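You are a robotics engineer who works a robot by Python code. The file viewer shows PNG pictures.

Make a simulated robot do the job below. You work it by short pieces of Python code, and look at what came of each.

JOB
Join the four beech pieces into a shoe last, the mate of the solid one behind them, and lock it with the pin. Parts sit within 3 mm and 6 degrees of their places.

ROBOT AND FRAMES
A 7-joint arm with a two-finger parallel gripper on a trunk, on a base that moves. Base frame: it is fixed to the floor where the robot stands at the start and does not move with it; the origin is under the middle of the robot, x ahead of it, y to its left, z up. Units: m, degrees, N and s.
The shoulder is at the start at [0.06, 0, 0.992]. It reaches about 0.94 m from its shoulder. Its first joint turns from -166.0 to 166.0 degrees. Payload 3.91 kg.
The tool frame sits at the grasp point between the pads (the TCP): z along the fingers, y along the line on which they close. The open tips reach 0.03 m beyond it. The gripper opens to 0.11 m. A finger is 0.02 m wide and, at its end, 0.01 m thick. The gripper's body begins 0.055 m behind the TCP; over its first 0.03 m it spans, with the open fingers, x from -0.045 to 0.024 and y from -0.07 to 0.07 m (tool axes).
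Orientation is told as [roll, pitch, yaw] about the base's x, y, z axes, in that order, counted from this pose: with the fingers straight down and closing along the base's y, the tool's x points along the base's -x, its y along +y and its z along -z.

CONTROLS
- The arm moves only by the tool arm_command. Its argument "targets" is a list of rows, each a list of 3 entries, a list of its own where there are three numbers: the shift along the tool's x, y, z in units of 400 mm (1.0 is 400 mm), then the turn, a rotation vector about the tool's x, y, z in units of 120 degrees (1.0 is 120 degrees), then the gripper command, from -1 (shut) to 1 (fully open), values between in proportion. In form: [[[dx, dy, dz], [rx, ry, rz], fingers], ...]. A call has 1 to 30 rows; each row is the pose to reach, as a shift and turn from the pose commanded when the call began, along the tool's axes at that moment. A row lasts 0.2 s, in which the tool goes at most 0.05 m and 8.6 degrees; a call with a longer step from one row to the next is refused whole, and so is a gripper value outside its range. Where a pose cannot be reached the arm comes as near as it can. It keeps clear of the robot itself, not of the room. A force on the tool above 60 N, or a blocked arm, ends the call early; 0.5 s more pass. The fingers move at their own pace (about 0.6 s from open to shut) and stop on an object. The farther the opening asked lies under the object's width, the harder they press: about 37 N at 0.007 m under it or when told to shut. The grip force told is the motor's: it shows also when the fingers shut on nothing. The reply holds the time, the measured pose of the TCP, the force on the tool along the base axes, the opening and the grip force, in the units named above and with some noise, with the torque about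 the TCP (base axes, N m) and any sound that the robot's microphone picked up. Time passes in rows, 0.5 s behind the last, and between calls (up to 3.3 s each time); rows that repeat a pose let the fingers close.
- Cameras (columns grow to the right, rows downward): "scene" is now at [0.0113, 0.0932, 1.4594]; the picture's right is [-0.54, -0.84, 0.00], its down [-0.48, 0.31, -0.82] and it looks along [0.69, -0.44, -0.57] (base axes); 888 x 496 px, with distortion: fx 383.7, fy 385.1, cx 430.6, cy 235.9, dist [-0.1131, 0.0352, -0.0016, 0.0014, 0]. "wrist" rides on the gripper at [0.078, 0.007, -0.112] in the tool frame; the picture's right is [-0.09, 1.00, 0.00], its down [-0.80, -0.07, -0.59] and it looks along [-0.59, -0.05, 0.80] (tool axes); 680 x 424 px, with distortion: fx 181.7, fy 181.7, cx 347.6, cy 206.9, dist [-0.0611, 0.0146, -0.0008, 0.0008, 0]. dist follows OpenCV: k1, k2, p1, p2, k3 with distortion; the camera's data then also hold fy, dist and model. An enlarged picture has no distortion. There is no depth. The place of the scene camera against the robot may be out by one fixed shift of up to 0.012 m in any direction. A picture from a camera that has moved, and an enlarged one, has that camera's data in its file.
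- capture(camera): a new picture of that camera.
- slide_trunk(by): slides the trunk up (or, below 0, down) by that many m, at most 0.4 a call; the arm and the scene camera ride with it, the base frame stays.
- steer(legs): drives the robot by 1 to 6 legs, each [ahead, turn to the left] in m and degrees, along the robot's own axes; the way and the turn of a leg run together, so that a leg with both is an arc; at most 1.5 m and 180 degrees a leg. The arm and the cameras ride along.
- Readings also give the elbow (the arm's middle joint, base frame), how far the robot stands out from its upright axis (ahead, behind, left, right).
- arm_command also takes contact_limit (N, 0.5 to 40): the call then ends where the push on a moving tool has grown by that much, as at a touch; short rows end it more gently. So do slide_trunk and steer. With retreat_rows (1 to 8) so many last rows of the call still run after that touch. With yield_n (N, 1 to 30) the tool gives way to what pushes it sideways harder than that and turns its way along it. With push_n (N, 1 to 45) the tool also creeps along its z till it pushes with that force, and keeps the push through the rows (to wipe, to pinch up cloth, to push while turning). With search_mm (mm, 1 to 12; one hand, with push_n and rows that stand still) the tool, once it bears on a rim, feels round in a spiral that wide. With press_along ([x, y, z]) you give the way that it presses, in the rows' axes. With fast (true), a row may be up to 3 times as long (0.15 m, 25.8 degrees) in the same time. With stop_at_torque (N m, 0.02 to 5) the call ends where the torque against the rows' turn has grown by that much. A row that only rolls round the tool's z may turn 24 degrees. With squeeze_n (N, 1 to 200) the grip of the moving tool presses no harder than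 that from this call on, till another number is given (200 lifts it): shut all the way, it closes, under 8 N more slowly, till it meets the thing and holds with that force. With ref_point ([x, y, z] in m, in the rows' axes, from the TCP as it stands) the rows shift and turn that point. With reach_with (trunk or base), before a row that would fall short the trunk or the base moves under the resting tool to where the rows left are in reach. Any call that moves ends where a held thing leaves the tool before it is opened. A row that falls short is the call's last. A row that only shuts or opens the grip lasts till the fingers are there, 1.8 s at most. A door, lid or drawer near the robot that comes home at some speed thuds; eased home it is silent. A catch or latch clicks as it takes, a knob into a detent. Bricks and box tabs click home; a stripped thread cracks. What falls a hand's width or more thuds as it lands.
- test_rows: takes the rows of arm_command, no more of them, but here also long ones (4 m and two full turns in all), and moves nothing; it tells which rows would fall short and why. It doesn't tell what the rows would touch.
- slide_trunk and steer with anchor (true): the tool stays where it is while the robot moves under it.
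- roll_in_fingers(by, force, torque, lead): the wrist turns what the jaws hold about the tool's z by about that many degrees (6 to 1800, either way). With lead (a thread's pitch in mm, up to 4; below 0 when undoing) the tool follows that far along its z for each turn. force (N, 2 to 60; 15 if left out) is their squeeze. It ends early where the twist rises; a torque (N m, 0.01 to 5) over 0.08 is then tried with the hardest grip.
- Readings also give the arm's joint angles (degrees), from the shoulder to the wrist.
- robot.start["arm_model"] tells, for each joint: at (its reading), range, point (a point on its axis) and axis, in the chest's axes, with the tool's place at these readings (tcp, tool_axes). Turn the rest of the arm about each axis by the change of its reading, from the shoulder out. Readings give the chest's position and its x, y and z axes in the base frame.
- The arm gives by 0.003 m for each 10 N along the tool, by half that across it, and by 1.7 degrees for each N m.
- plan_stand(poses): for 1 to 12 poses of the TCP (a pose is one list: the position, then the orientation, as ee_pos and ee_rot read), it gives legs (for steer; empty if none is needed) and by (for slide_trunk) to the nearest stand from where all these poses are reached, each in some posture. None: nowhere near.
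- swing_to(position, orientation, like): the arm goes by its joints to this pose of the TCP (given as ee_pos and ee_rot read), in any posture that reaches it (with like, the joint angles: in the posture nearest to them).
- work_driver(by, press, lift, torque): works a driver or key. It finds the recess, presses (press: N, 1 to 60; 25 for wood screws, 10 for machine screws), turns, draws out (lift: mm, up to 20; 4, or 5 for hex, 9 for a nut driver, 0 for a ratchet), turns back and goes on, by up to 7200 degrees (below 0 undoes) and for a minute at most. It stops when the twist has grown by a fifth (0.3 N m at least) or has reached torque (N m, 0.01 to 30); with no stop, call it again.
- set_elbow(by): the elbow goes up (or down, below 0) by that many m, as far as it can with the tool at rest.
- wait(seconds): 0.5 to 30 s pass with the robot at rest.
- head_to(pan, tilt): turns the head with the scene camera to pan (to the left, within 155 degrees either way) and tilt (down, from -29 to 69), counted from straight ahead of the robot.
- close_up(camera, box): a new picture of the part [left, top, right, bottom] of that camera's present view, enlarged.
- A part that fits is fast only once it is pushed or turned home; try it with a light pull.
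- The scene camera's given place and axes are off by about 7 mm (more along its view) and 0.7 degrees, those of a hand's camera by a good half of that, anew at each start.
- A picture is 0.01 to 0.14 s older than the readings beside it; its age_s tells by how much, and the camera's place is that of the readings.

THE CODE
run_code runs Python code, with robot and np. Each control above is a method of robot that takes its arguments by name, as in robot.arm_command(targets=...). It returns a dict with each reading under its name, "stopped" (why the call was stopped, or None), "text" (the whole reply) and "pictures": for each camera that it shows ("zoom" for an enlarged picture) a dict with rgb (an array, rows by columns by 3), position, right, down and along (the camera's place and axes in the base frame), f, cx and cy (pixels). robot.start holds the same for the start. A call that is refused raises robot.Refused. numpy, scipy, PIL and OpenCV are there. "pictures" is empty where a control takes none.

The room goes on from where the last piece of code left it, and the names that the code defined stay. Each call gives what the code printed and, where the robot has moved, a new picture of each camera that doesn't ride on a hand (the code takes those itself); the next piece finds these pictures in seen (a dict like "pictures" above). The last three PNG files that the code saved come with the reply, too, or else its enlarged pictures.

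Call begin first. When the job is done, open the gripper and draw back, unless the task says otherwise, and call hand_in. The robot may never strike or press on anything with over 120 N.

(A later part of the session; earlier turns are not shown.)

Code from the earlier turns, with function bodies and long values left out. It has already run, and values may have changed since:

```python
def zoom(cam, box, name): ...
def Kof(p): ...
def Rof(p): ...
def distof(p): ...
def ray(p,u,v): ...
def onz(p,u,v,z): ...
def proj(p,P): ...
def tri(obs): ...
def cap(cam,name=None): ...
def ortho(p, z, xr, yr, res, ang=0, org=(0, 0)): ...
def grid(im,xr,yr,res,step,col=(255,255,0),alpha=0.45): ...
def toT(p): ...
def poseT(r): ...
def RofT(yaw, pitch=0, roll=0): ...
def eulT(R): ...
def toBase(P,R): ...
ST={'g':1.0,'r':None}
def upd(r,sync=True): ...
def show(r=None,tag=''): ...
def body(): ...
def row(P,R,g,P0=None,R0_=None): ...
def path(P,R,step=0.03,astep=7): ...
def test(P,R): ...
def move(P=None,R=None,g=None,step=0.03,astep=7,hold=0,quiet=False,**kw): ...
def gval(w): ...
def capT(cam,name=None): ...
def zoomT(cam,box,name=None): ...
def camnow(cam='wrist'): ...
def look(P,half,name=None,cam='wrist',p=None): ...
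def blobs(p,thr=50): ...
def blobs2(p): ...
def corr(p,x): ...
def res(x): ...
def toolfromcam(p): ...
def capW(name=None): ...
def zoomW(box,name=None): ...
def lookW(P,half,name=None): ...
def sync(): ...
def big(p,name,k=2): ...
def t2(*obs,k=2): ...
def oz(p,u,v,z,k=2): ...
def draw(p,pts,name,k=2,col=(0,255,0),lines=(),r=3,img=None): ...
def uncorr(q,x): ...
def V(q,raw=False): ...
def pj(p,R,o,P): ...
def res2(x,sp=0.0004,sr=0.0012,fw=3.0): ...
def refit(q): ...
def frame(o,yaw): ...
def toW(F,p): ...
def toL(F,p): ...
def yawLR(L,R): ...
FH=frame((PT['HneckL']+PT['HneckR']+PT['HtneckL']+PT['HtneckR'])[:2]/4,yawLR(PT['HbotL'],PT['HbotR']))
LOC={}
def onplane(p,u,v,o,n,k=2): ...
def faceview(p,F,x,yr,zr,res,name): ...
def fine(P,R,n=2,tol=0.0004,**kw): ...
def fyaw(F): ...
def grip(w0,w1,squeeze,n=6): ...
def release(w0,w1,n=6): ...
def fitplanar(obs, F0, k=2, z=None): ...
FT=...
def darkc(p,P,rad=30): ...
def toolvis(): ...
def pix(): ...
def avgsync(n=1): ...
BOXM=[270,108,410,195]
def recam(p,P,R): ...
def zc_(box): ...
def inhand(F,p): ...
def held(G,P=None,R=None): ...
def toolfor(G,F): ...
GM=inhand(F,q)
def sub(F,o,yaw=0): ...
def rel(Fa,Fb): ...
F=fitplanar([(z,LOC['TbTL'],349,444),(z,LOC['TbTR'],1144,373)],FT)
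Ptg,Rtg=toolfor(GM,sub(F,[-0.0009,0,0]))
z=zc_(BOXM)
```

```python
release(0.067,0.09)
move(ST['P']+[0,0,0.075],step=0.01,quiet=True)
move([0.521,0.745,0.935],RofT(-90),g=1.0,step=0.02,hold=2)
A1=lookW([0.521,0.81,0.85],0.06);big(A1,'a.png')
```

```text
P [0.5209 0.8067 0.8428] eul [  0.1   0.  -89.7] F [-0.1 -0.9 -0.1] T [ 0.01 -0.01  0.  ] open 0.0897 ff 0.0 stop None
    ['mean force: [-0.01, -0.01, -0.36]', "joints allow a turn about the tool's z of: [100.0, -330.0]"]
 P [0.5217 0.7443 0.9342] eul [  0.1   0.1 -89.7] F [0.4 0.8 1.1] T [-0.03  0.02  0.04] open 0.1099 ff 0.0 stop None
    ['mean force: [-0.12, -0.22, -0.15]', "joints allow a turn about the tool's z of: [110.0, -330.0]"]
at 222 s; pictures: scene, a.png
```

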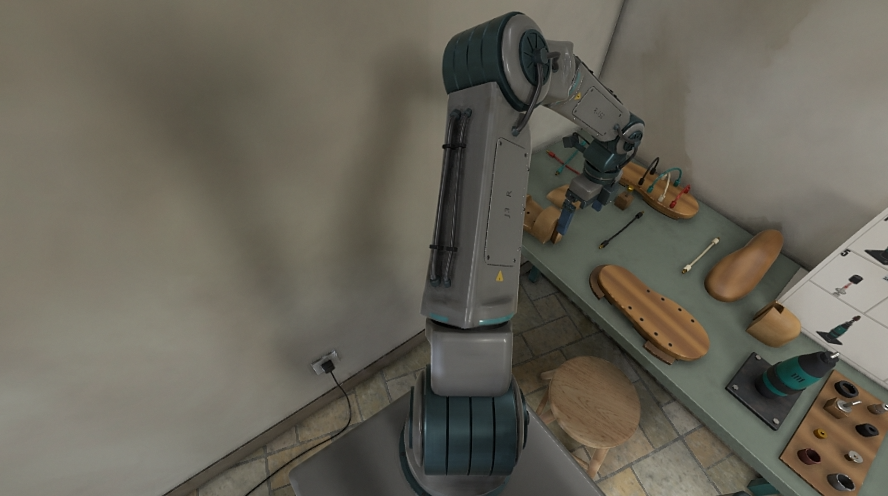

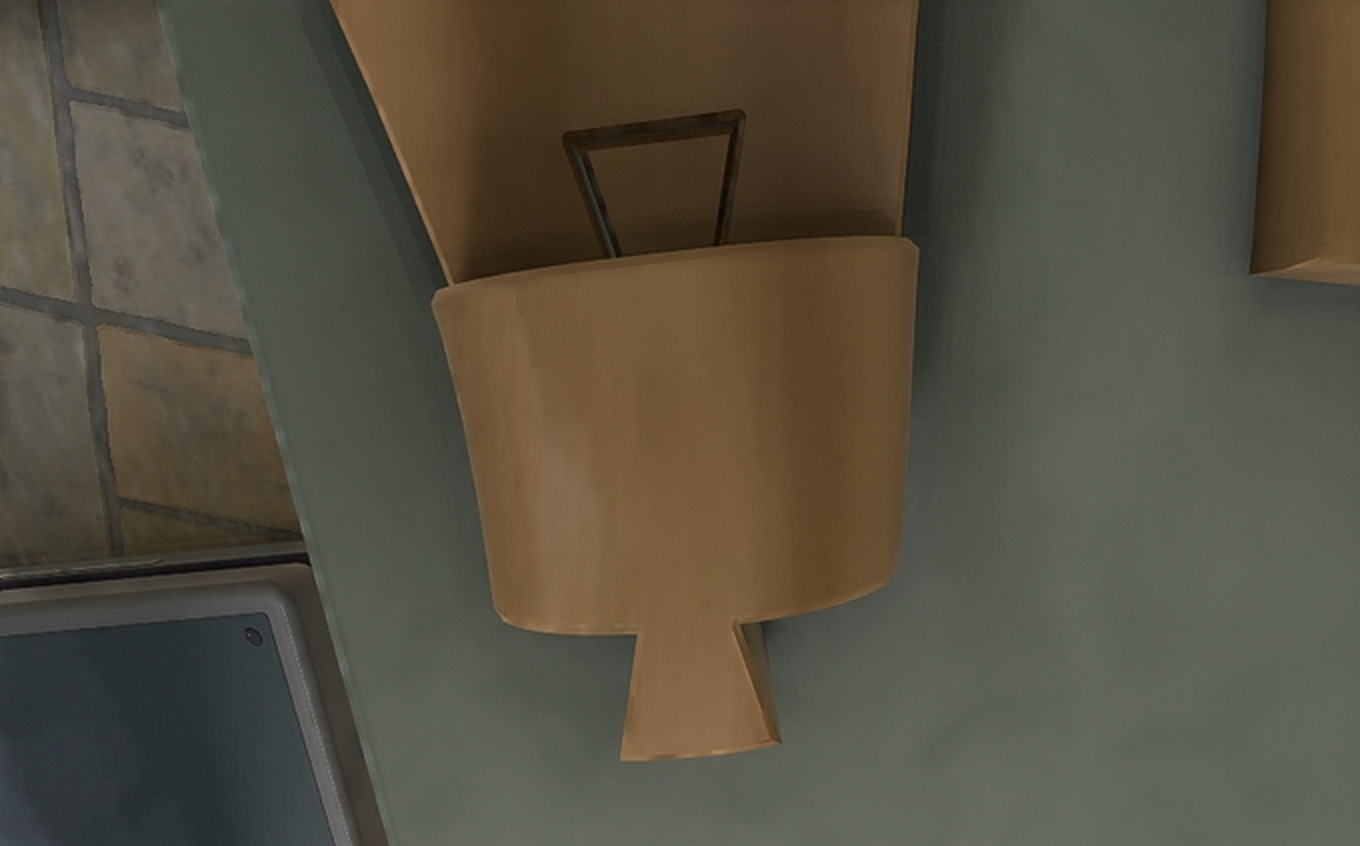

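```python
FM=fitplanar([(A1,LOC['MtTL'],621,761),(A1,LOC['MtTR'],781,742),(A1,LOC['MnTL'],637,634),(A1,LOC['MnTR'],739,624)],frame([0.52,0.83],90.5))
w=capW();wt=recam(w,[0,0,0],np.eye(3))
for uv in [(376,568),(1030,540),(234,775),(1212,770),(440,830),(955,830)]:
    print(uv,onplane(wt,*uv,np.array([0.024,0,0]),np.array([1.,0,0])))
Ph=toW(FH,[-0.027,-0.0002,0.044]);Rh=RofT(fyaw(FH)-180);print(Ph,test(Ph,Rh),test(Ph+[0,0,0.12],Rh))
move([0.58,0.62,1.03],Rh,quiet=True)
move([0.68,0.42,1.03],Rh,quiet=True)
wa=capW();big(wa,'a.png')
move([0.70,0.36,0.99],Rh,g=gval(0.088),hold=2);avgsync();body()
wb=capW();big(wb,'b.png')
```

```text
fit [0.5192 0.8296 0.8   ] 90.94 res [-0.   0.3  0.   0.2  0.3 -0.3 -0.3 -0.1]
(376, 568) [ 0.024  -0.0516 -0.0759]
(1030, 540) [ 0.024   0.0522 -0.0759]
(234, 775) [ 0.024  -0.0491 -0.1002]
(1212, 770) [ 0.024   0.0504 -0.1001]
(440, 830) [ 0.024  -0.023  -0.1043]
(955, 830) [ 0.024   0.0254 -0.1042]
[0.7131 0.3351 0.844 ] every row is in reach every row is in reach
 P [0.7024 0.3598 0.989 ] eul [ -0.1   0.2 -84.8] F [ 0.9  0.3 -0.2] T [-0.02 -0.   -0.01] open 0.0876 ff 0.0 stop None
    ['mean force: [-0.08, -0.12, 0.41]', "joints allow a turn about the tool's z of: [120.0, -240.0]"]
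offset [ 2.3  1.  -2.2] [ 0.17  0.1  -0.14]
base [0.0239 0.4843 1.0736] head 89.8 joints [92.4, 65.6, -41.7, 39.7, 37.7, 83.4, 56.9] elbow [0.3796 0.5001 1.2063] trunk [-0.519, 0.091]
at 227 s; pictures: scene, a.png, b.png
```

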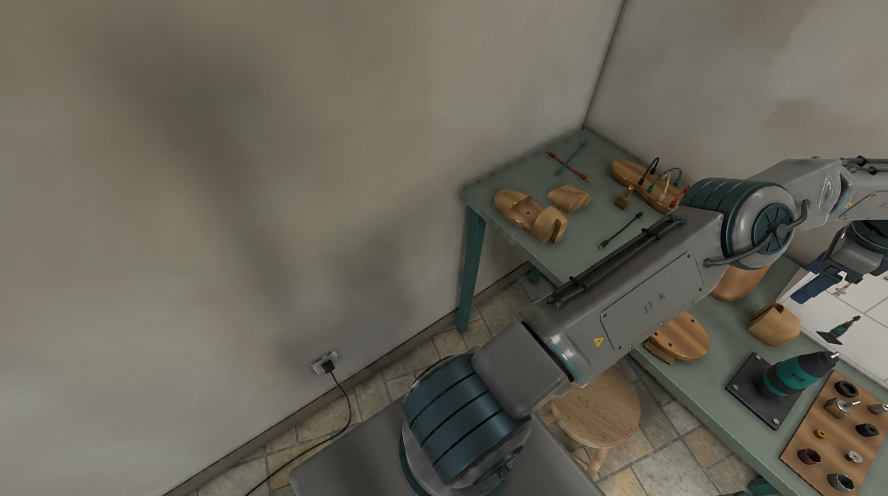

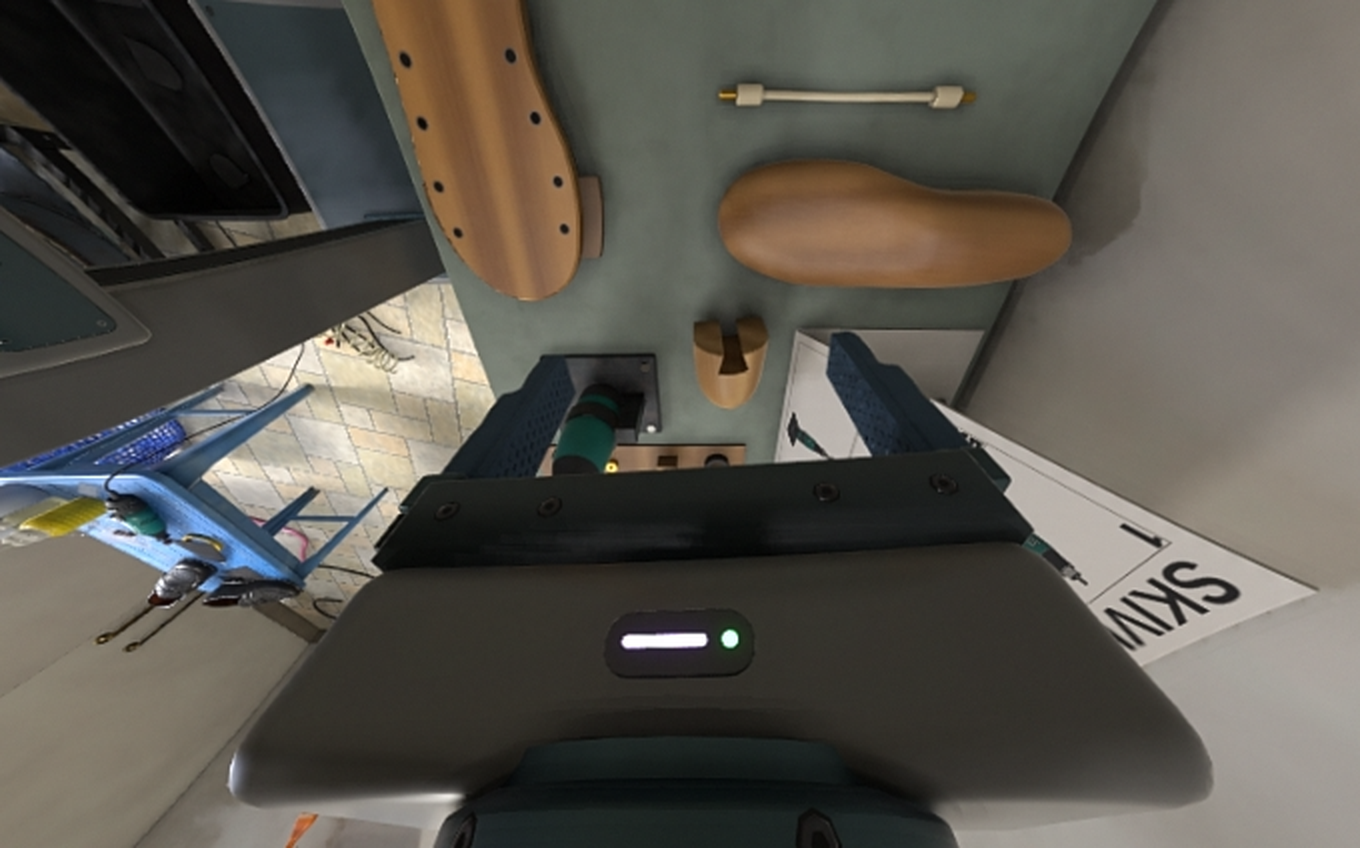

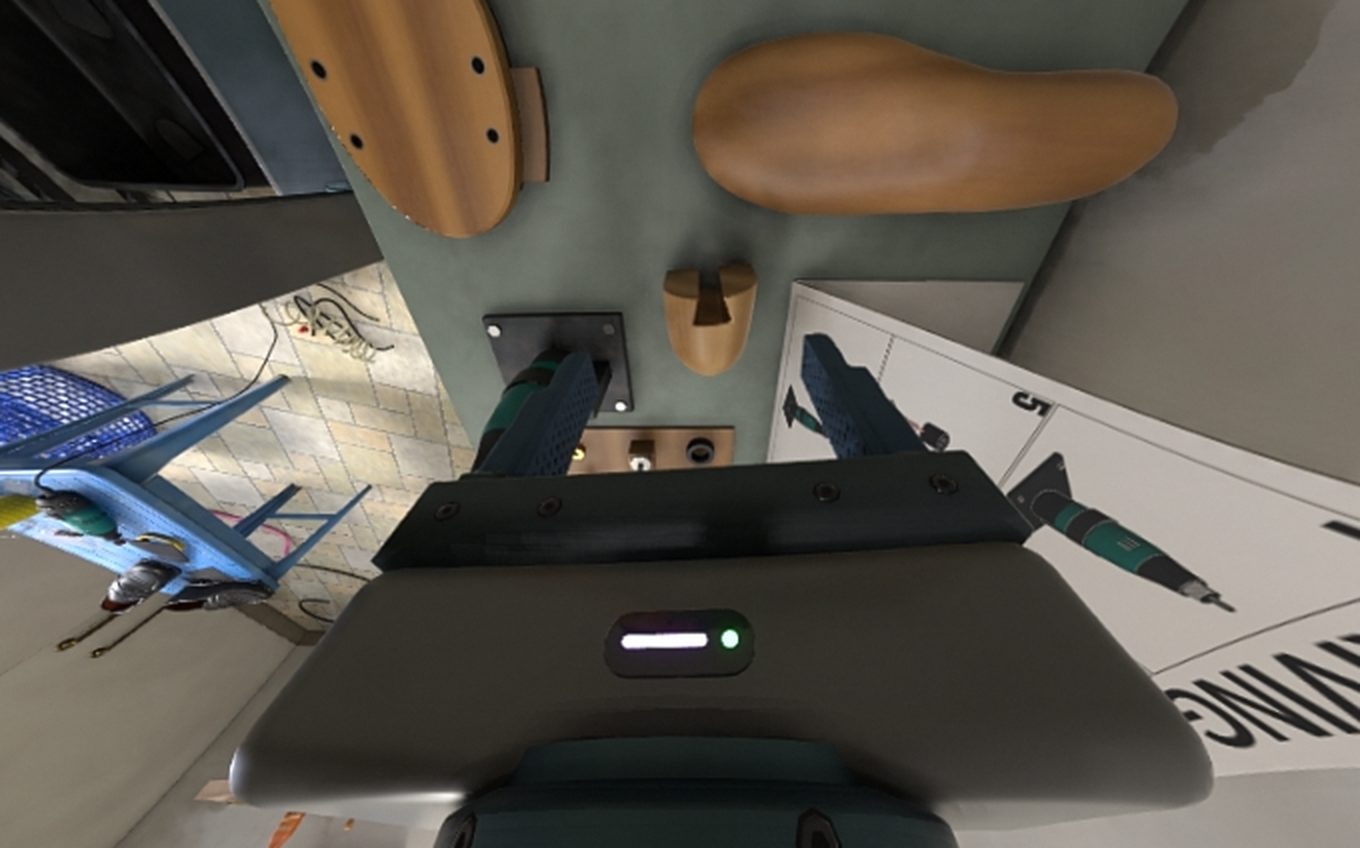

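```python
pb=oz(wb,794,281,0.8);print('poster foot',pb)
ptop=onplane(wa,1318,590,pb,np.array([0,1.,0]));print('poster top',ptop)
lean=(ptop[0]-pb[0])/(ptop[2]-pb[2]);print('u of poster at 0.85,0.90,0.95',[pb[0]+lean*h for h in (0.05,0.1,0.15)])
print('drill plate',oz(wb,484,315,0.806),oz(wb,622,313,0.806),oz(wb,634,411,0.806))
if pb[0]+lean*0.1>0.80:
    move(Ph+[0,0,0.09],Rh,step=0.01,contact_limit=4,quiet=True);avgsync()
    r=move(Ph+[0,0,0.05],Rh,step=0.005,contact_limit=4)
    z=zc_([240,105,440,230]);draw(z,[toW(FH,LOC[n]) for n in LOC if n[0]=='H'],'a.png');body()
```

```text
poster foot [0.779  0.3526 0.8   ]
poster top [0.9345 0.3526 1.0617]
u of poster at 0.85,0.90,0.95 [np.float64(0.8086993672574643), np.float64(0.8384156128183982), np.float64(0.868131858379332)]
drill plate [0.5227 0.3258 0.806 ] [0.6401 0.3271 0.806 ] [0.6409 0.2279 0.806 ]
offset [-0.8  0.6  2.2] [ 0.09  0.09 -0.2 ]
 P [0.7128 0.3351 0.8956] eul [ -0.1   0.2 -84.8] F [-0.9  0.   0. ] T [ 0.02 -0.01  0.  ] open 0.0876 ff 0.1 stop None
    ["joints allow a turn about the tool's z of: [120.0, -240.0]"]
base [0.0239 0.4844 1.0737] head 89.8 joints [96.7, 75.3, -39.2, 33.6, 38.7, 78.5, 57.0] elbow [0.3948 0.4769 1.1413] trunk [-0.519, 0.091]
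at 233 s; pictures: scene, a.png
```

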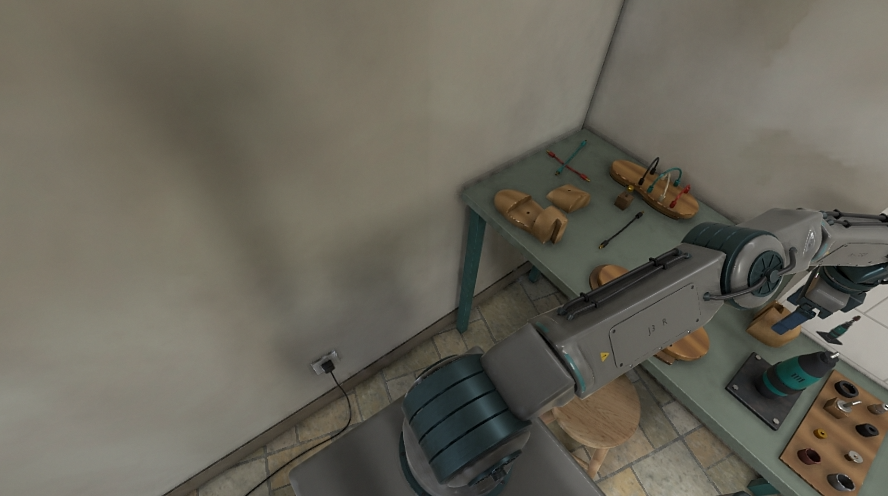

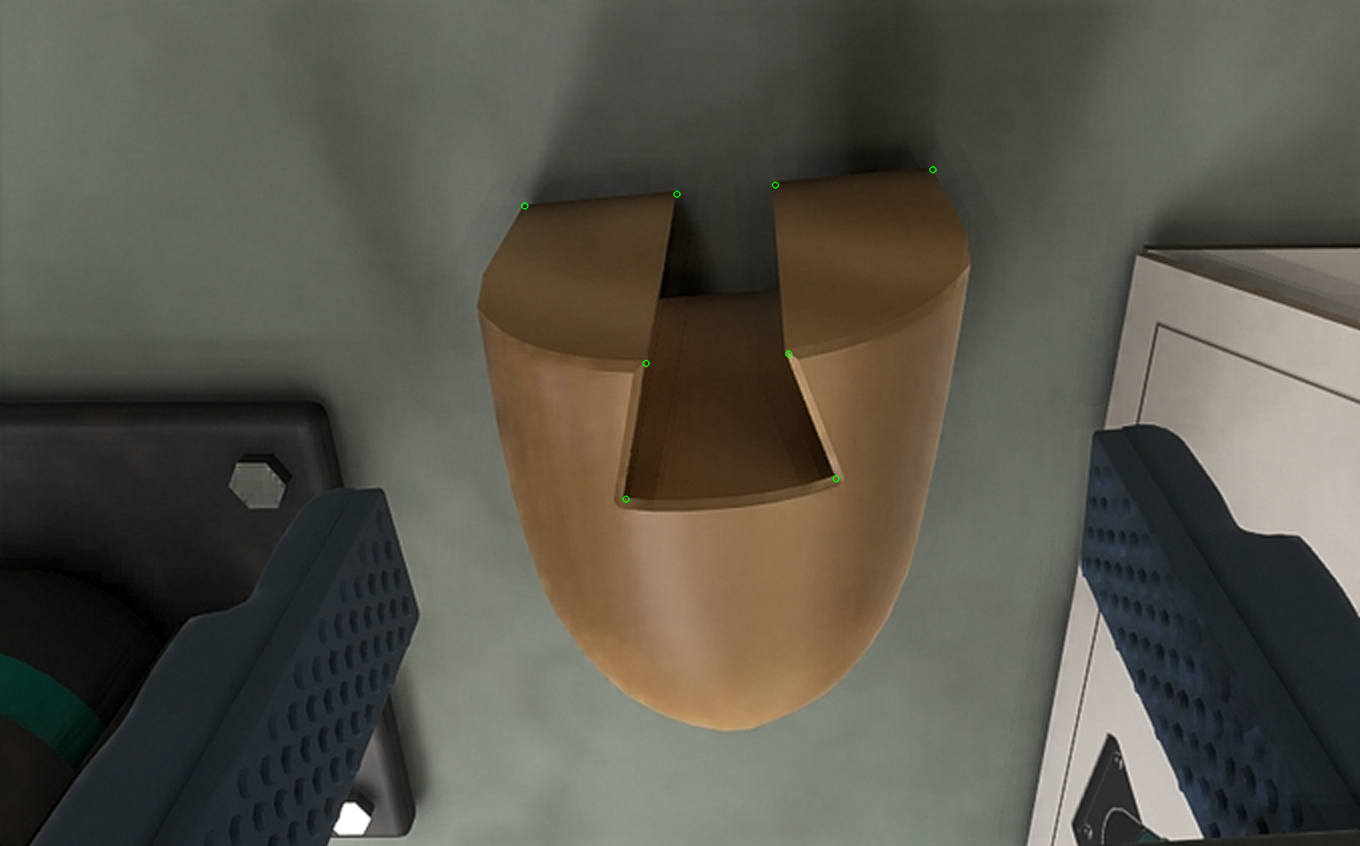

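```python
Ph=toW(FH,[-0.024,-0.0002,0.044])
r=move(Ph,Rh,step=0.004,contact_limit=4)
assert not r['stopped']
grip(0.08,0.050,30)
BOXH=[265,108,425,208]
Hb=zoomW(BOXH)
move(ST['P']+[0,0,0.02],step=0.005,hold=3)
Hc=zoomW(BOXH)
big(Hb,'a.png');big(Hc,'b.png');print(Hb['tP'],eulT(Hb['tR']))
```

```text
P [0.7137 0.3367 0.8437] eul [ -0.1   0.2 -84.8] F [ 0.4  0.1 -0.3] T [-0.02 -0.02 -0.02] open 0.0876 ff 0.1 stop None
    ["joints allow a turn about the tool's z of: [120.0, -240.0]"]
 P [0.7132 0.3367 0.8435] eul [  0.1   0.  -84.7] F [ 0.3 -1.   0.2] T [ 0.01 -0.01  0.02] open 0.0635 ff 28.8 stop None
    ['mean force: [-0.08, -0.01, -0.14]', "joints allow a turn about the tool's z of: [120.0, -240.0]"]
 P [0.7127 0.337  0.864 ] eul [  0.1  -0.1 -84.7] F [ 0.4  0.1 -2. ] T [-0.03  0.    0.02] open 0.0635 ff 28.6 stop None
    ['mean force: [0.04, 0.33, -1.67]', "joints allow a turn about the tool's z of: [120.0, -240.0]"]
[0.7139 0.3384 0.8437] [  0.1636   0.1555 -84.7818]
at 240 s; pictures: scene, a.png, b.png
```

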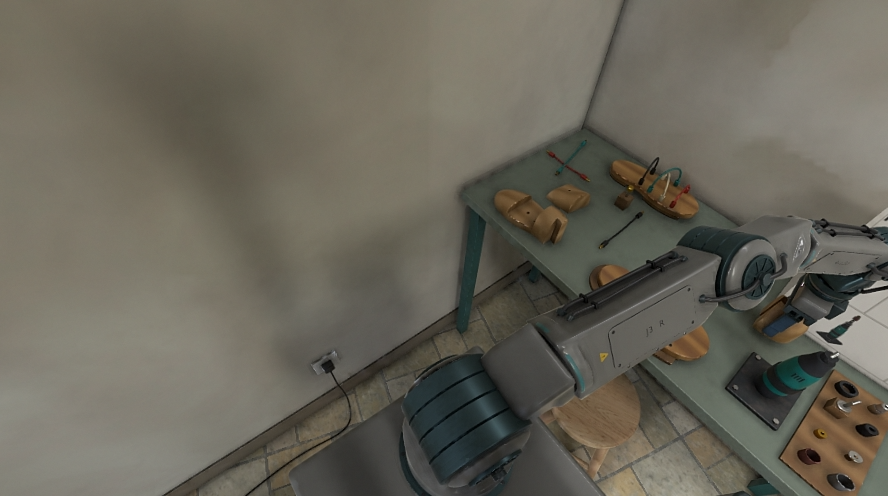

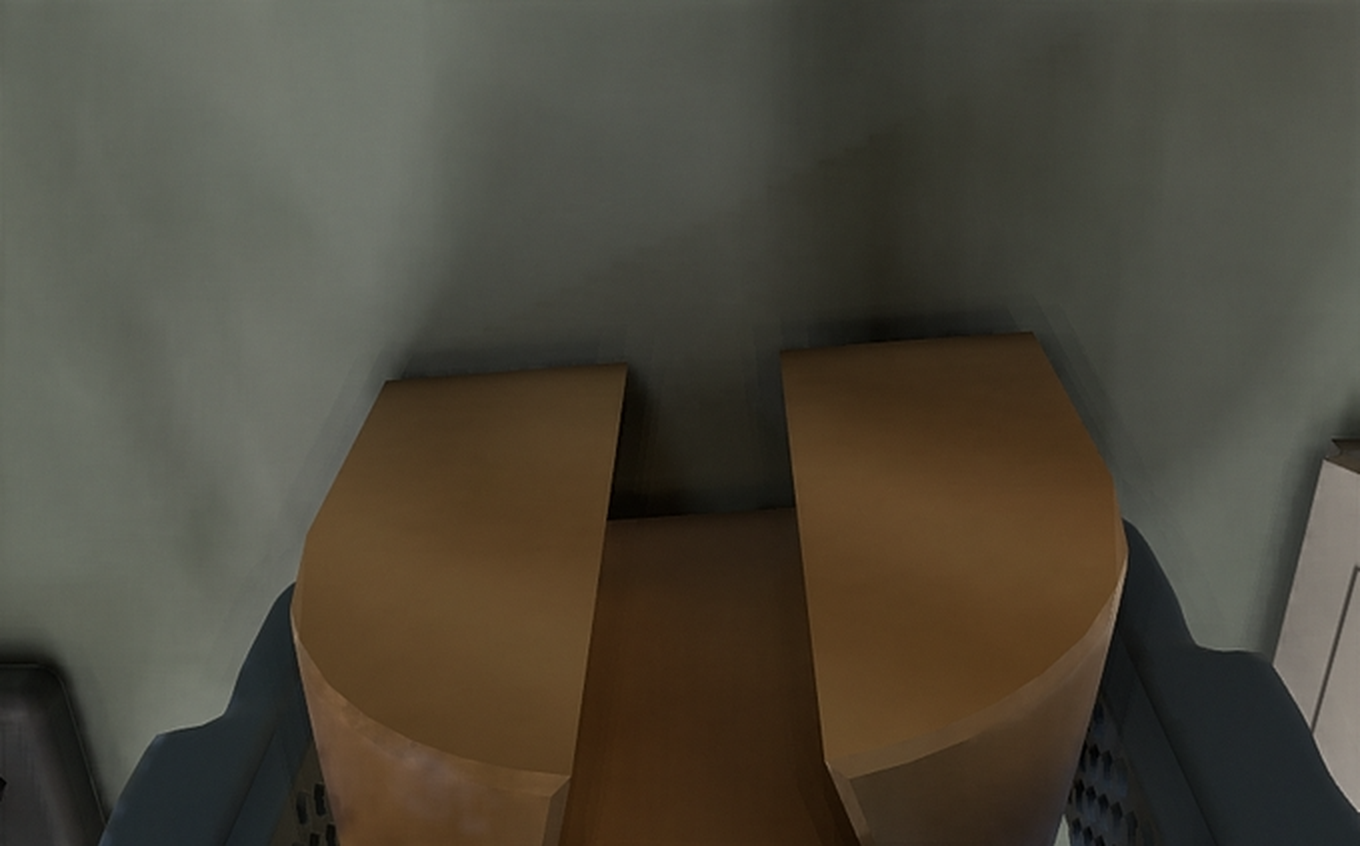

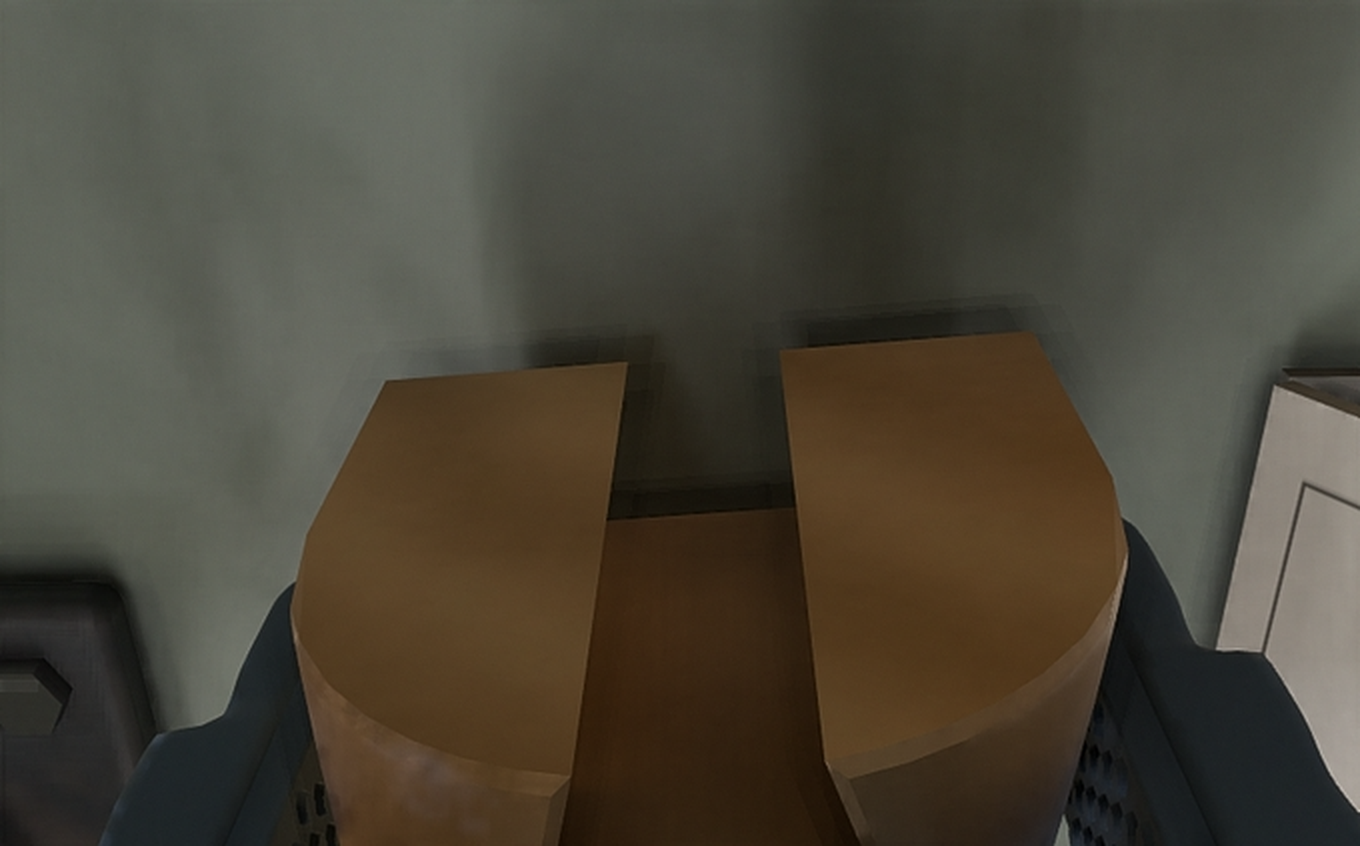

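```python
q=recam(Hb,[0.713,0.338,0.844],Rh)
F=fitplanar([(q,LOC['HbotL']*[0,1,0],385,381),(q,LOC['HneckL']*[0,1,0],628,362),(q,LOC['HneckR']*[0,1,0],780,351),(q,LOC['HbotR']*[0,1,0],1032,332)],FH)
GH=inhand(F,q);print(GH)
for n,uv in dict(botL=(385,381),nL=(628,362),nR=(780,351),botR=(1032,332),back=(700,513)).items(): print(n,(toL(F,oz(q,*uv,0.8))*1000).round(2))
print('top neck',toL(F,oz(q,571,774,0.8748))*1000,toL(F,oz(q,826,762,0.875))*1000)
move([0.708,0.342,0.955],step=0.012,quiet=True)
move([0.66,0.45,0.97],step=0.02,quiet=True)
def heelplace(FM,g=0.0009): return sub(FM,[-0.0397-g,-0.0003,0])
Ptg,Rtg=toolfor(GH,heelplace(FM));print(Ptg,eulT(Rtg))
move([0.53,0.70,0.96],Rtg,step=0.025,quiet=True);avgsync()
move(Ptg+[0,0,0.10],Rtg,step=0.015,quiet=True);avgsync()
move(Ptg+[0,0,0.083],Rtg,step=0.003,contact_limit=3,hold=2)
z=zc_(BOXH);print(z['tP'],zoomW(BOXH)['tP']);draw(z,[toW(FM,LOC[n]) for n in ('MtTL','MtTR','MnTL','MnTR')],'a.png');body()
```

```text
fit [0.712  0.3621 0.8   ] 94.92 res [ 0.9 -0.2 -1.   0.2  0.8 -0.1 -0.7 -0. ]
(array([0.024 , 0.0013, 0.044 ]), array([[ 1.    ,  0.0071,  0.    ],
       [ 0.0071, -1.    ,  0.    ],
       [ 0.    ,  0.    , -1.    ]]))
botL [-0.03 32.63  0.  ]
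nL [0.03 7.63 0.  ]
nR [-0.01 -7.79  0.  ]
botR [ -0.02 -33.02   0.  ]
back [-16.84   1.64   0.  ]
top neck [-0.1234  7.7004 74.8   ] [-0.2645 -7.8587 75.    ]
[0.5195 0.7649 0.844 ] [  0.       0.     -88.6561]
offset [0.1 1.6 0.2] [ 0.01 -0.19  0.32]
offset [-1.2 -2.4 -1.1] [ 0.03 -0.19 -0.1 ]
 P [0.519  0.7635 0.9277] eul [  0.2  -0.1 -88.7] F [-0.3 -1.3 -1.7] T [-0.01  0.01  0.  ] open 0.0635 ff 28.6 stop None
    ['mean force: [0.13, 0.1, -1.3]', "joints allow a turn about the tool's z of: [100.0, -330.0]"]
[0.5195 0.7649 0.927 ] [0.5196 0.7639 0.928 ]
base [0.0247 0.4869 1.0744] head 89.8 joints [35.1, 46.8, -45.4, 96.2, 39.6, 54.2, 82.8] elbow [0.2168 0.7678 1.3164] trunk [-0.519, 0.091]
at 251 s; pictures: scene, a.png
```

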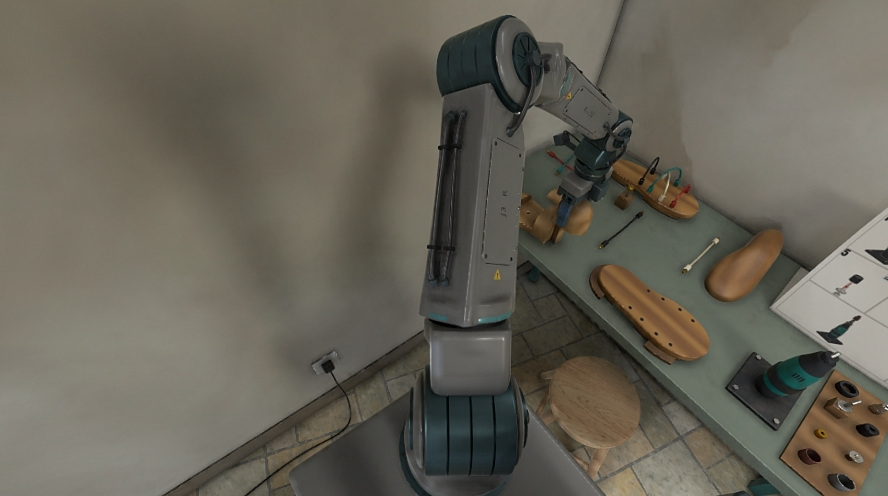

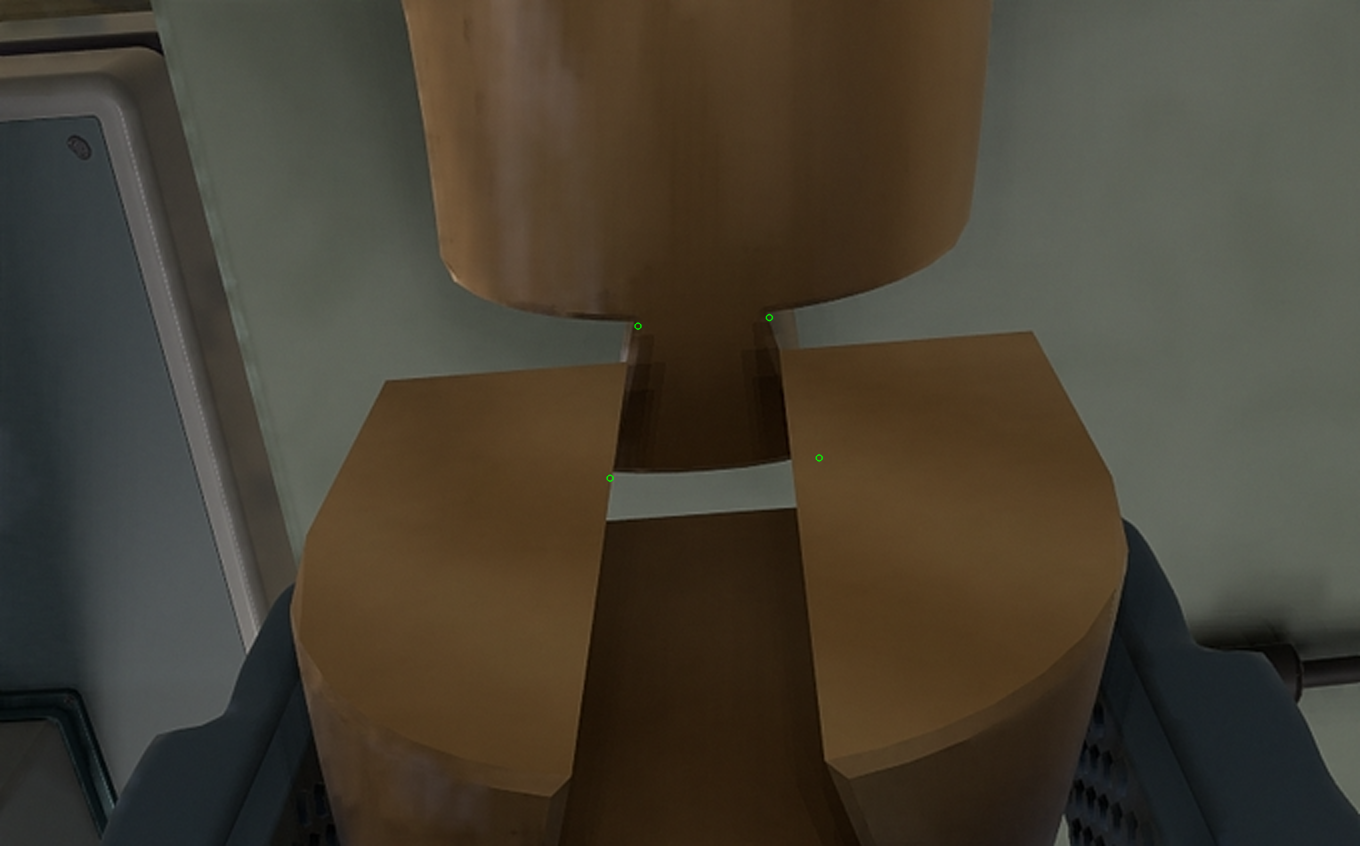

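```python
def shiftfit(obs,F0):
    d=np.mean([oz(p,u,v,toW(F0,l)[2])-toW(F0,l) for p,l,u,v in obs],0);print('shift',(d*1000).round(2));return (F0[0]+d*[1,1,0],F0[1])
F=shiftfit([(z,LOC['MnTL'],633,323),(z,LOC['MnTR'],766,312)],FM)
Ptg,Rtg=toolfor(GH,heelplace(F))
move(Ptg+[0,0,0.078],Rtg,step=0.001,contact_limit=3,hold=2)
BOXH2=[292,112,406,183]
z=zc_(BOXH2);z['rgb']=np.clip(z['rgb']*1.6,0,255).astype('u1')
draw(z,[toW(F,LOC[n]) for n in ('MtTL','MtTR','MnTL','MnTR')],'a.png');
```

```text
shift [-0.36  0.42  0.  ]
 P [0.5195 0.7654 0.9223] eul [  0.2   0.  -88.7] F [ 0.4  0.4 -1.9] T [-0.01  0.    0.  ] open 0.0635 ff 28.5 stop None
    ['mean force: [0.38, 0.06, -1.68]', "joints allow a turn about the tool's z of: [100.0, -330.0]"]
at 252 s; pictures: scene, a.png
```

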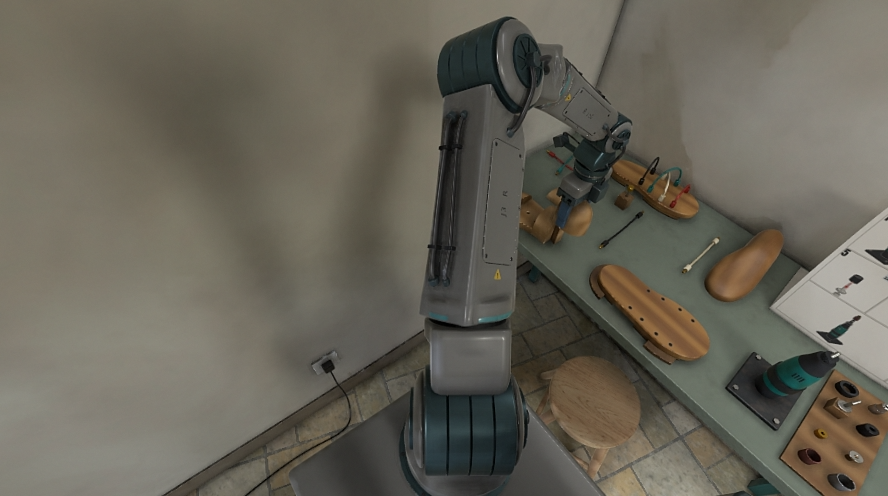

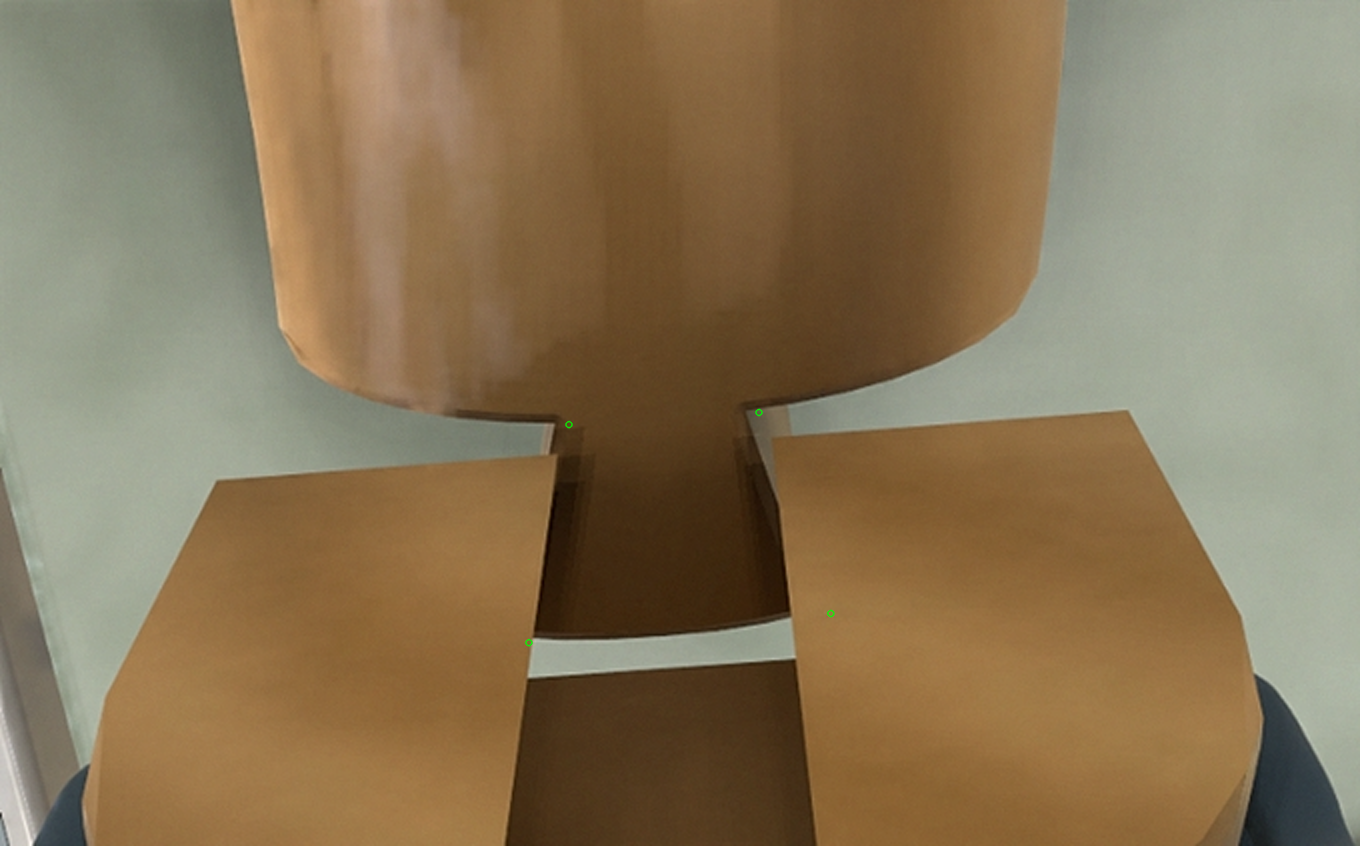

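```python
F=shiftfit([(z,LOC['MnTL'],555,423),(z,LOC['MnTR'],747,410)],F)
Ptg,Rtg=toolfor(GH,heelplace(F))
move(Ptg+[0,0,0.077],Rtg,step=0.001,contact_limit=3,hold=2)
z=zc_(BOXH2);z['rgb']=np.clip(z['rgb']*1.6,0,255).astype('u1')
draw(z,[toW(F,LOC[n]) for n in ('MtTL','MtTR','MnTL','MnTR')],'a.png');
```

```text
shift [-0.9   0.17  0.  ]
 P [0.5191 0.7657 0.9237] eul [  0.2  -0.1 -88.7] F [ 0.   0.6 -1.9] T [-0.02 -0.03  0.01] open 0.0635 ff 28.1 stop None
    ['mean force: [0.31, 0.35, -1.35]', "joints allow a turn about the tool's z of: [100.0, -330.0]"]
at 253 s; pictures: scene, a.png
```

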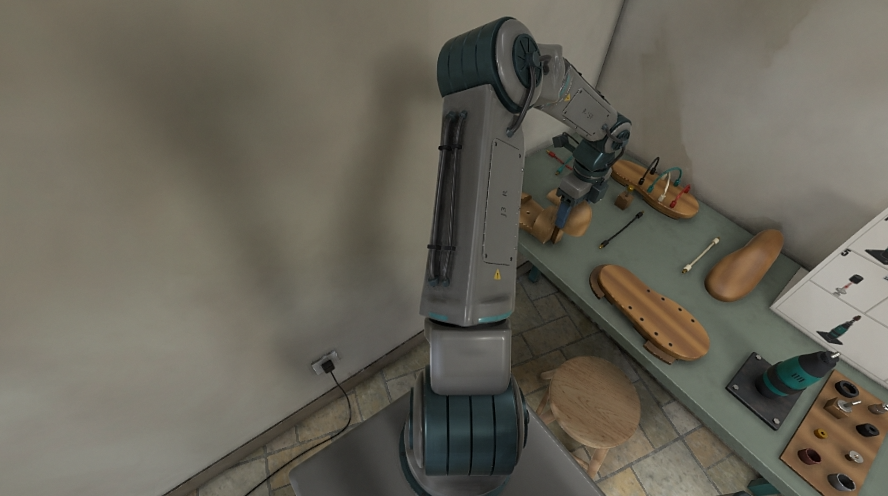

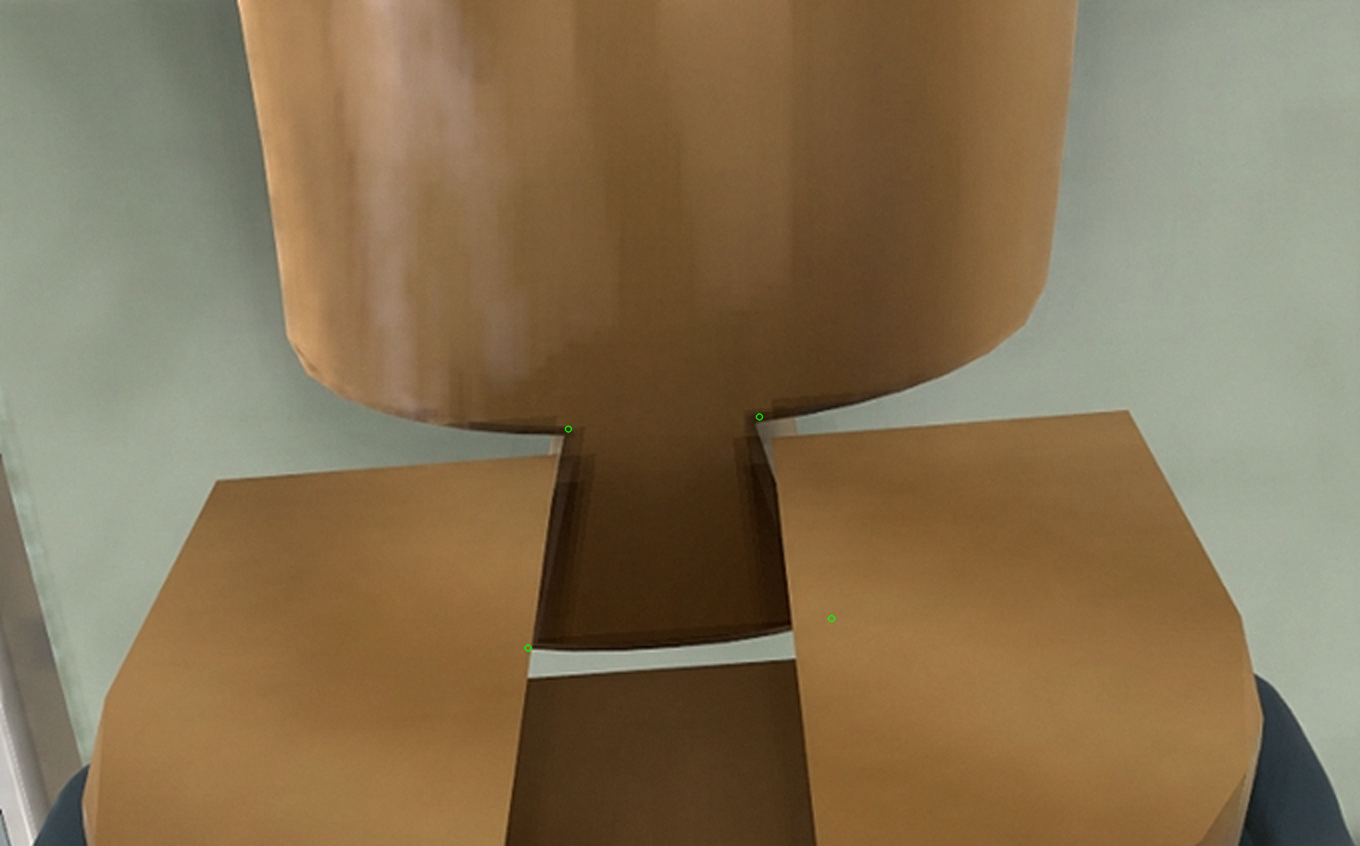

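```python
F=(F[0]+np.array([-0.0002,-0.0004,0]),F[1])
Ptg,Rtg=toolfor(GH,heelplace(F))
move(Ptg+[0,0,0.0765],Rtg,quiet=True)
r=move(Ptg+[0,0,0.066],Rtg,step=0.0007,contact_limit=3,hold=2)
z=zc_(BOXH2);z['rgb']=np.clip(z['rgb']*1.6,0,255).astype('u1')
draw(z,[toW(F,LOC[n]) for n in ('MtTL','MtTR','MnTL','MnTR')],'a.png');
```

```text
P [0.5194 0.7649 0.9113] eul [  0.2  -0.1 -88.7] F [ 0.1  0.3 -2.1] T [ 0.03 -0.01  0.01] open 0.0635 ff 28.6 stop None
    ['mean force: [-0.01, -0.35, -1.46]', "joints allow a turn about the tool's z of: [100.0, -330.0]"]
at 258 s; pictures: scene, a.png
```

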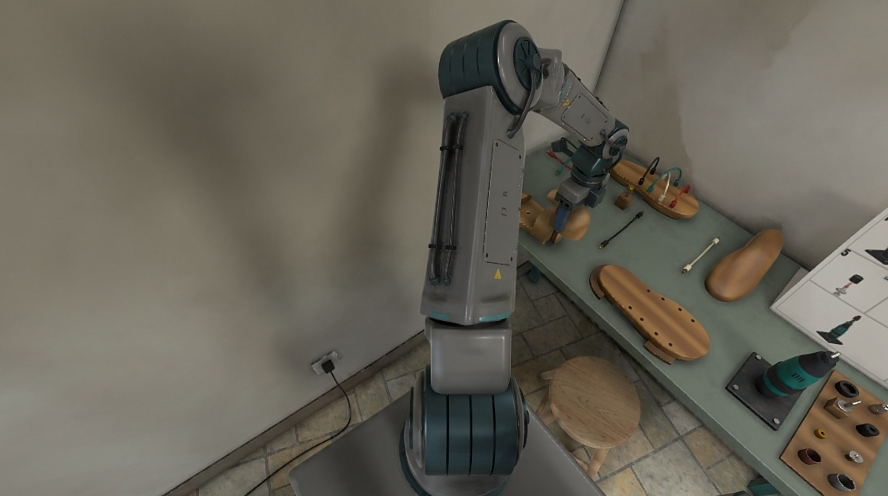

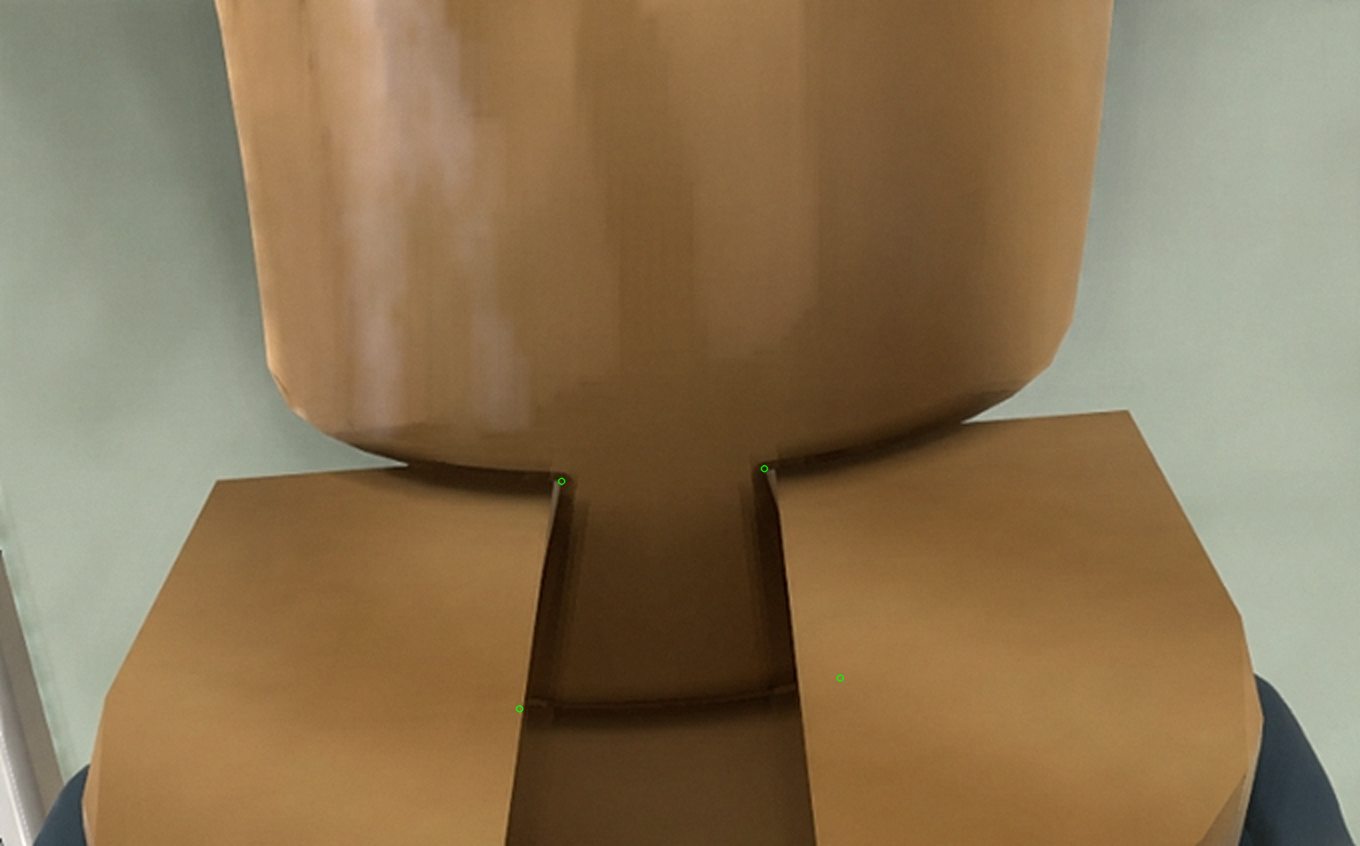

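```python
r=move(Ptg+[0,0,0.035],Rtg,step=0.002,contact_limit=4,hold=2)
z1=zc_(BOXH)
if not r['stopped']:
    r=move(Ptg+[0,0,0.006],Rtg,step=0.002,contact_limit=4,hold=2)
if not r['stopped']:
    r=move(Ptg+[0,0,-0.003],Rtg,step=0.0008,contact_limit=3,hold=2)
z2=zc_([250,90,450,225]);print(zoomW(BOXH)['tP'])
big(z1,'a.png');big(z2,'b.png')
```

```text
P [0.5172 0.7641 0.8811] eul [  0.1   0.  -88.7] F [ 0.1  0.4 -2.1] T [-0.02 -0.   -0.01] open 0.0635 ff 28.2 stop None
    ['mean force: [-0.15, 0.14, -1.76]', "joints allow a turn about the tool's z of: [110.0, -330.0]"]
 P [0.5182 0.7645 0.8514] eul [  0.1  -0.1 -88.7] F [-0.1  0.1 -1.1] T [-0.02 -0.03  0.  ] open 0.0635 ff 28.4 stop None
    ['mean force: [-0.41, 0.67, -1.92]', "joints allow a turn about the tool's z of: [110.0, -330.0]"]
!! err 0.0036 P [0.5178 0.7652 0.8446] eul [  0.1  -0.1 -88.7] F [ 0.3  1.1 -2. ] T [ 0.01 -0.   -0.03] open 0.0635 ff 28.0 stop stopped in row 13: the force on the tool changed by as much as was asked; the commanded pose now lies on the row's line, as far along as the tool got
    ["joints allow a turn about the tool's z of: [110.0, -330.0]", "stopped in row 13: the force on the tool changed by as much as was asked; the commanded pose now lies on the row's line, as far along as the tool got"]
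[0.5205 0.765  0.8437]
at 268 s; pictures: scene, a.png, b.png
```

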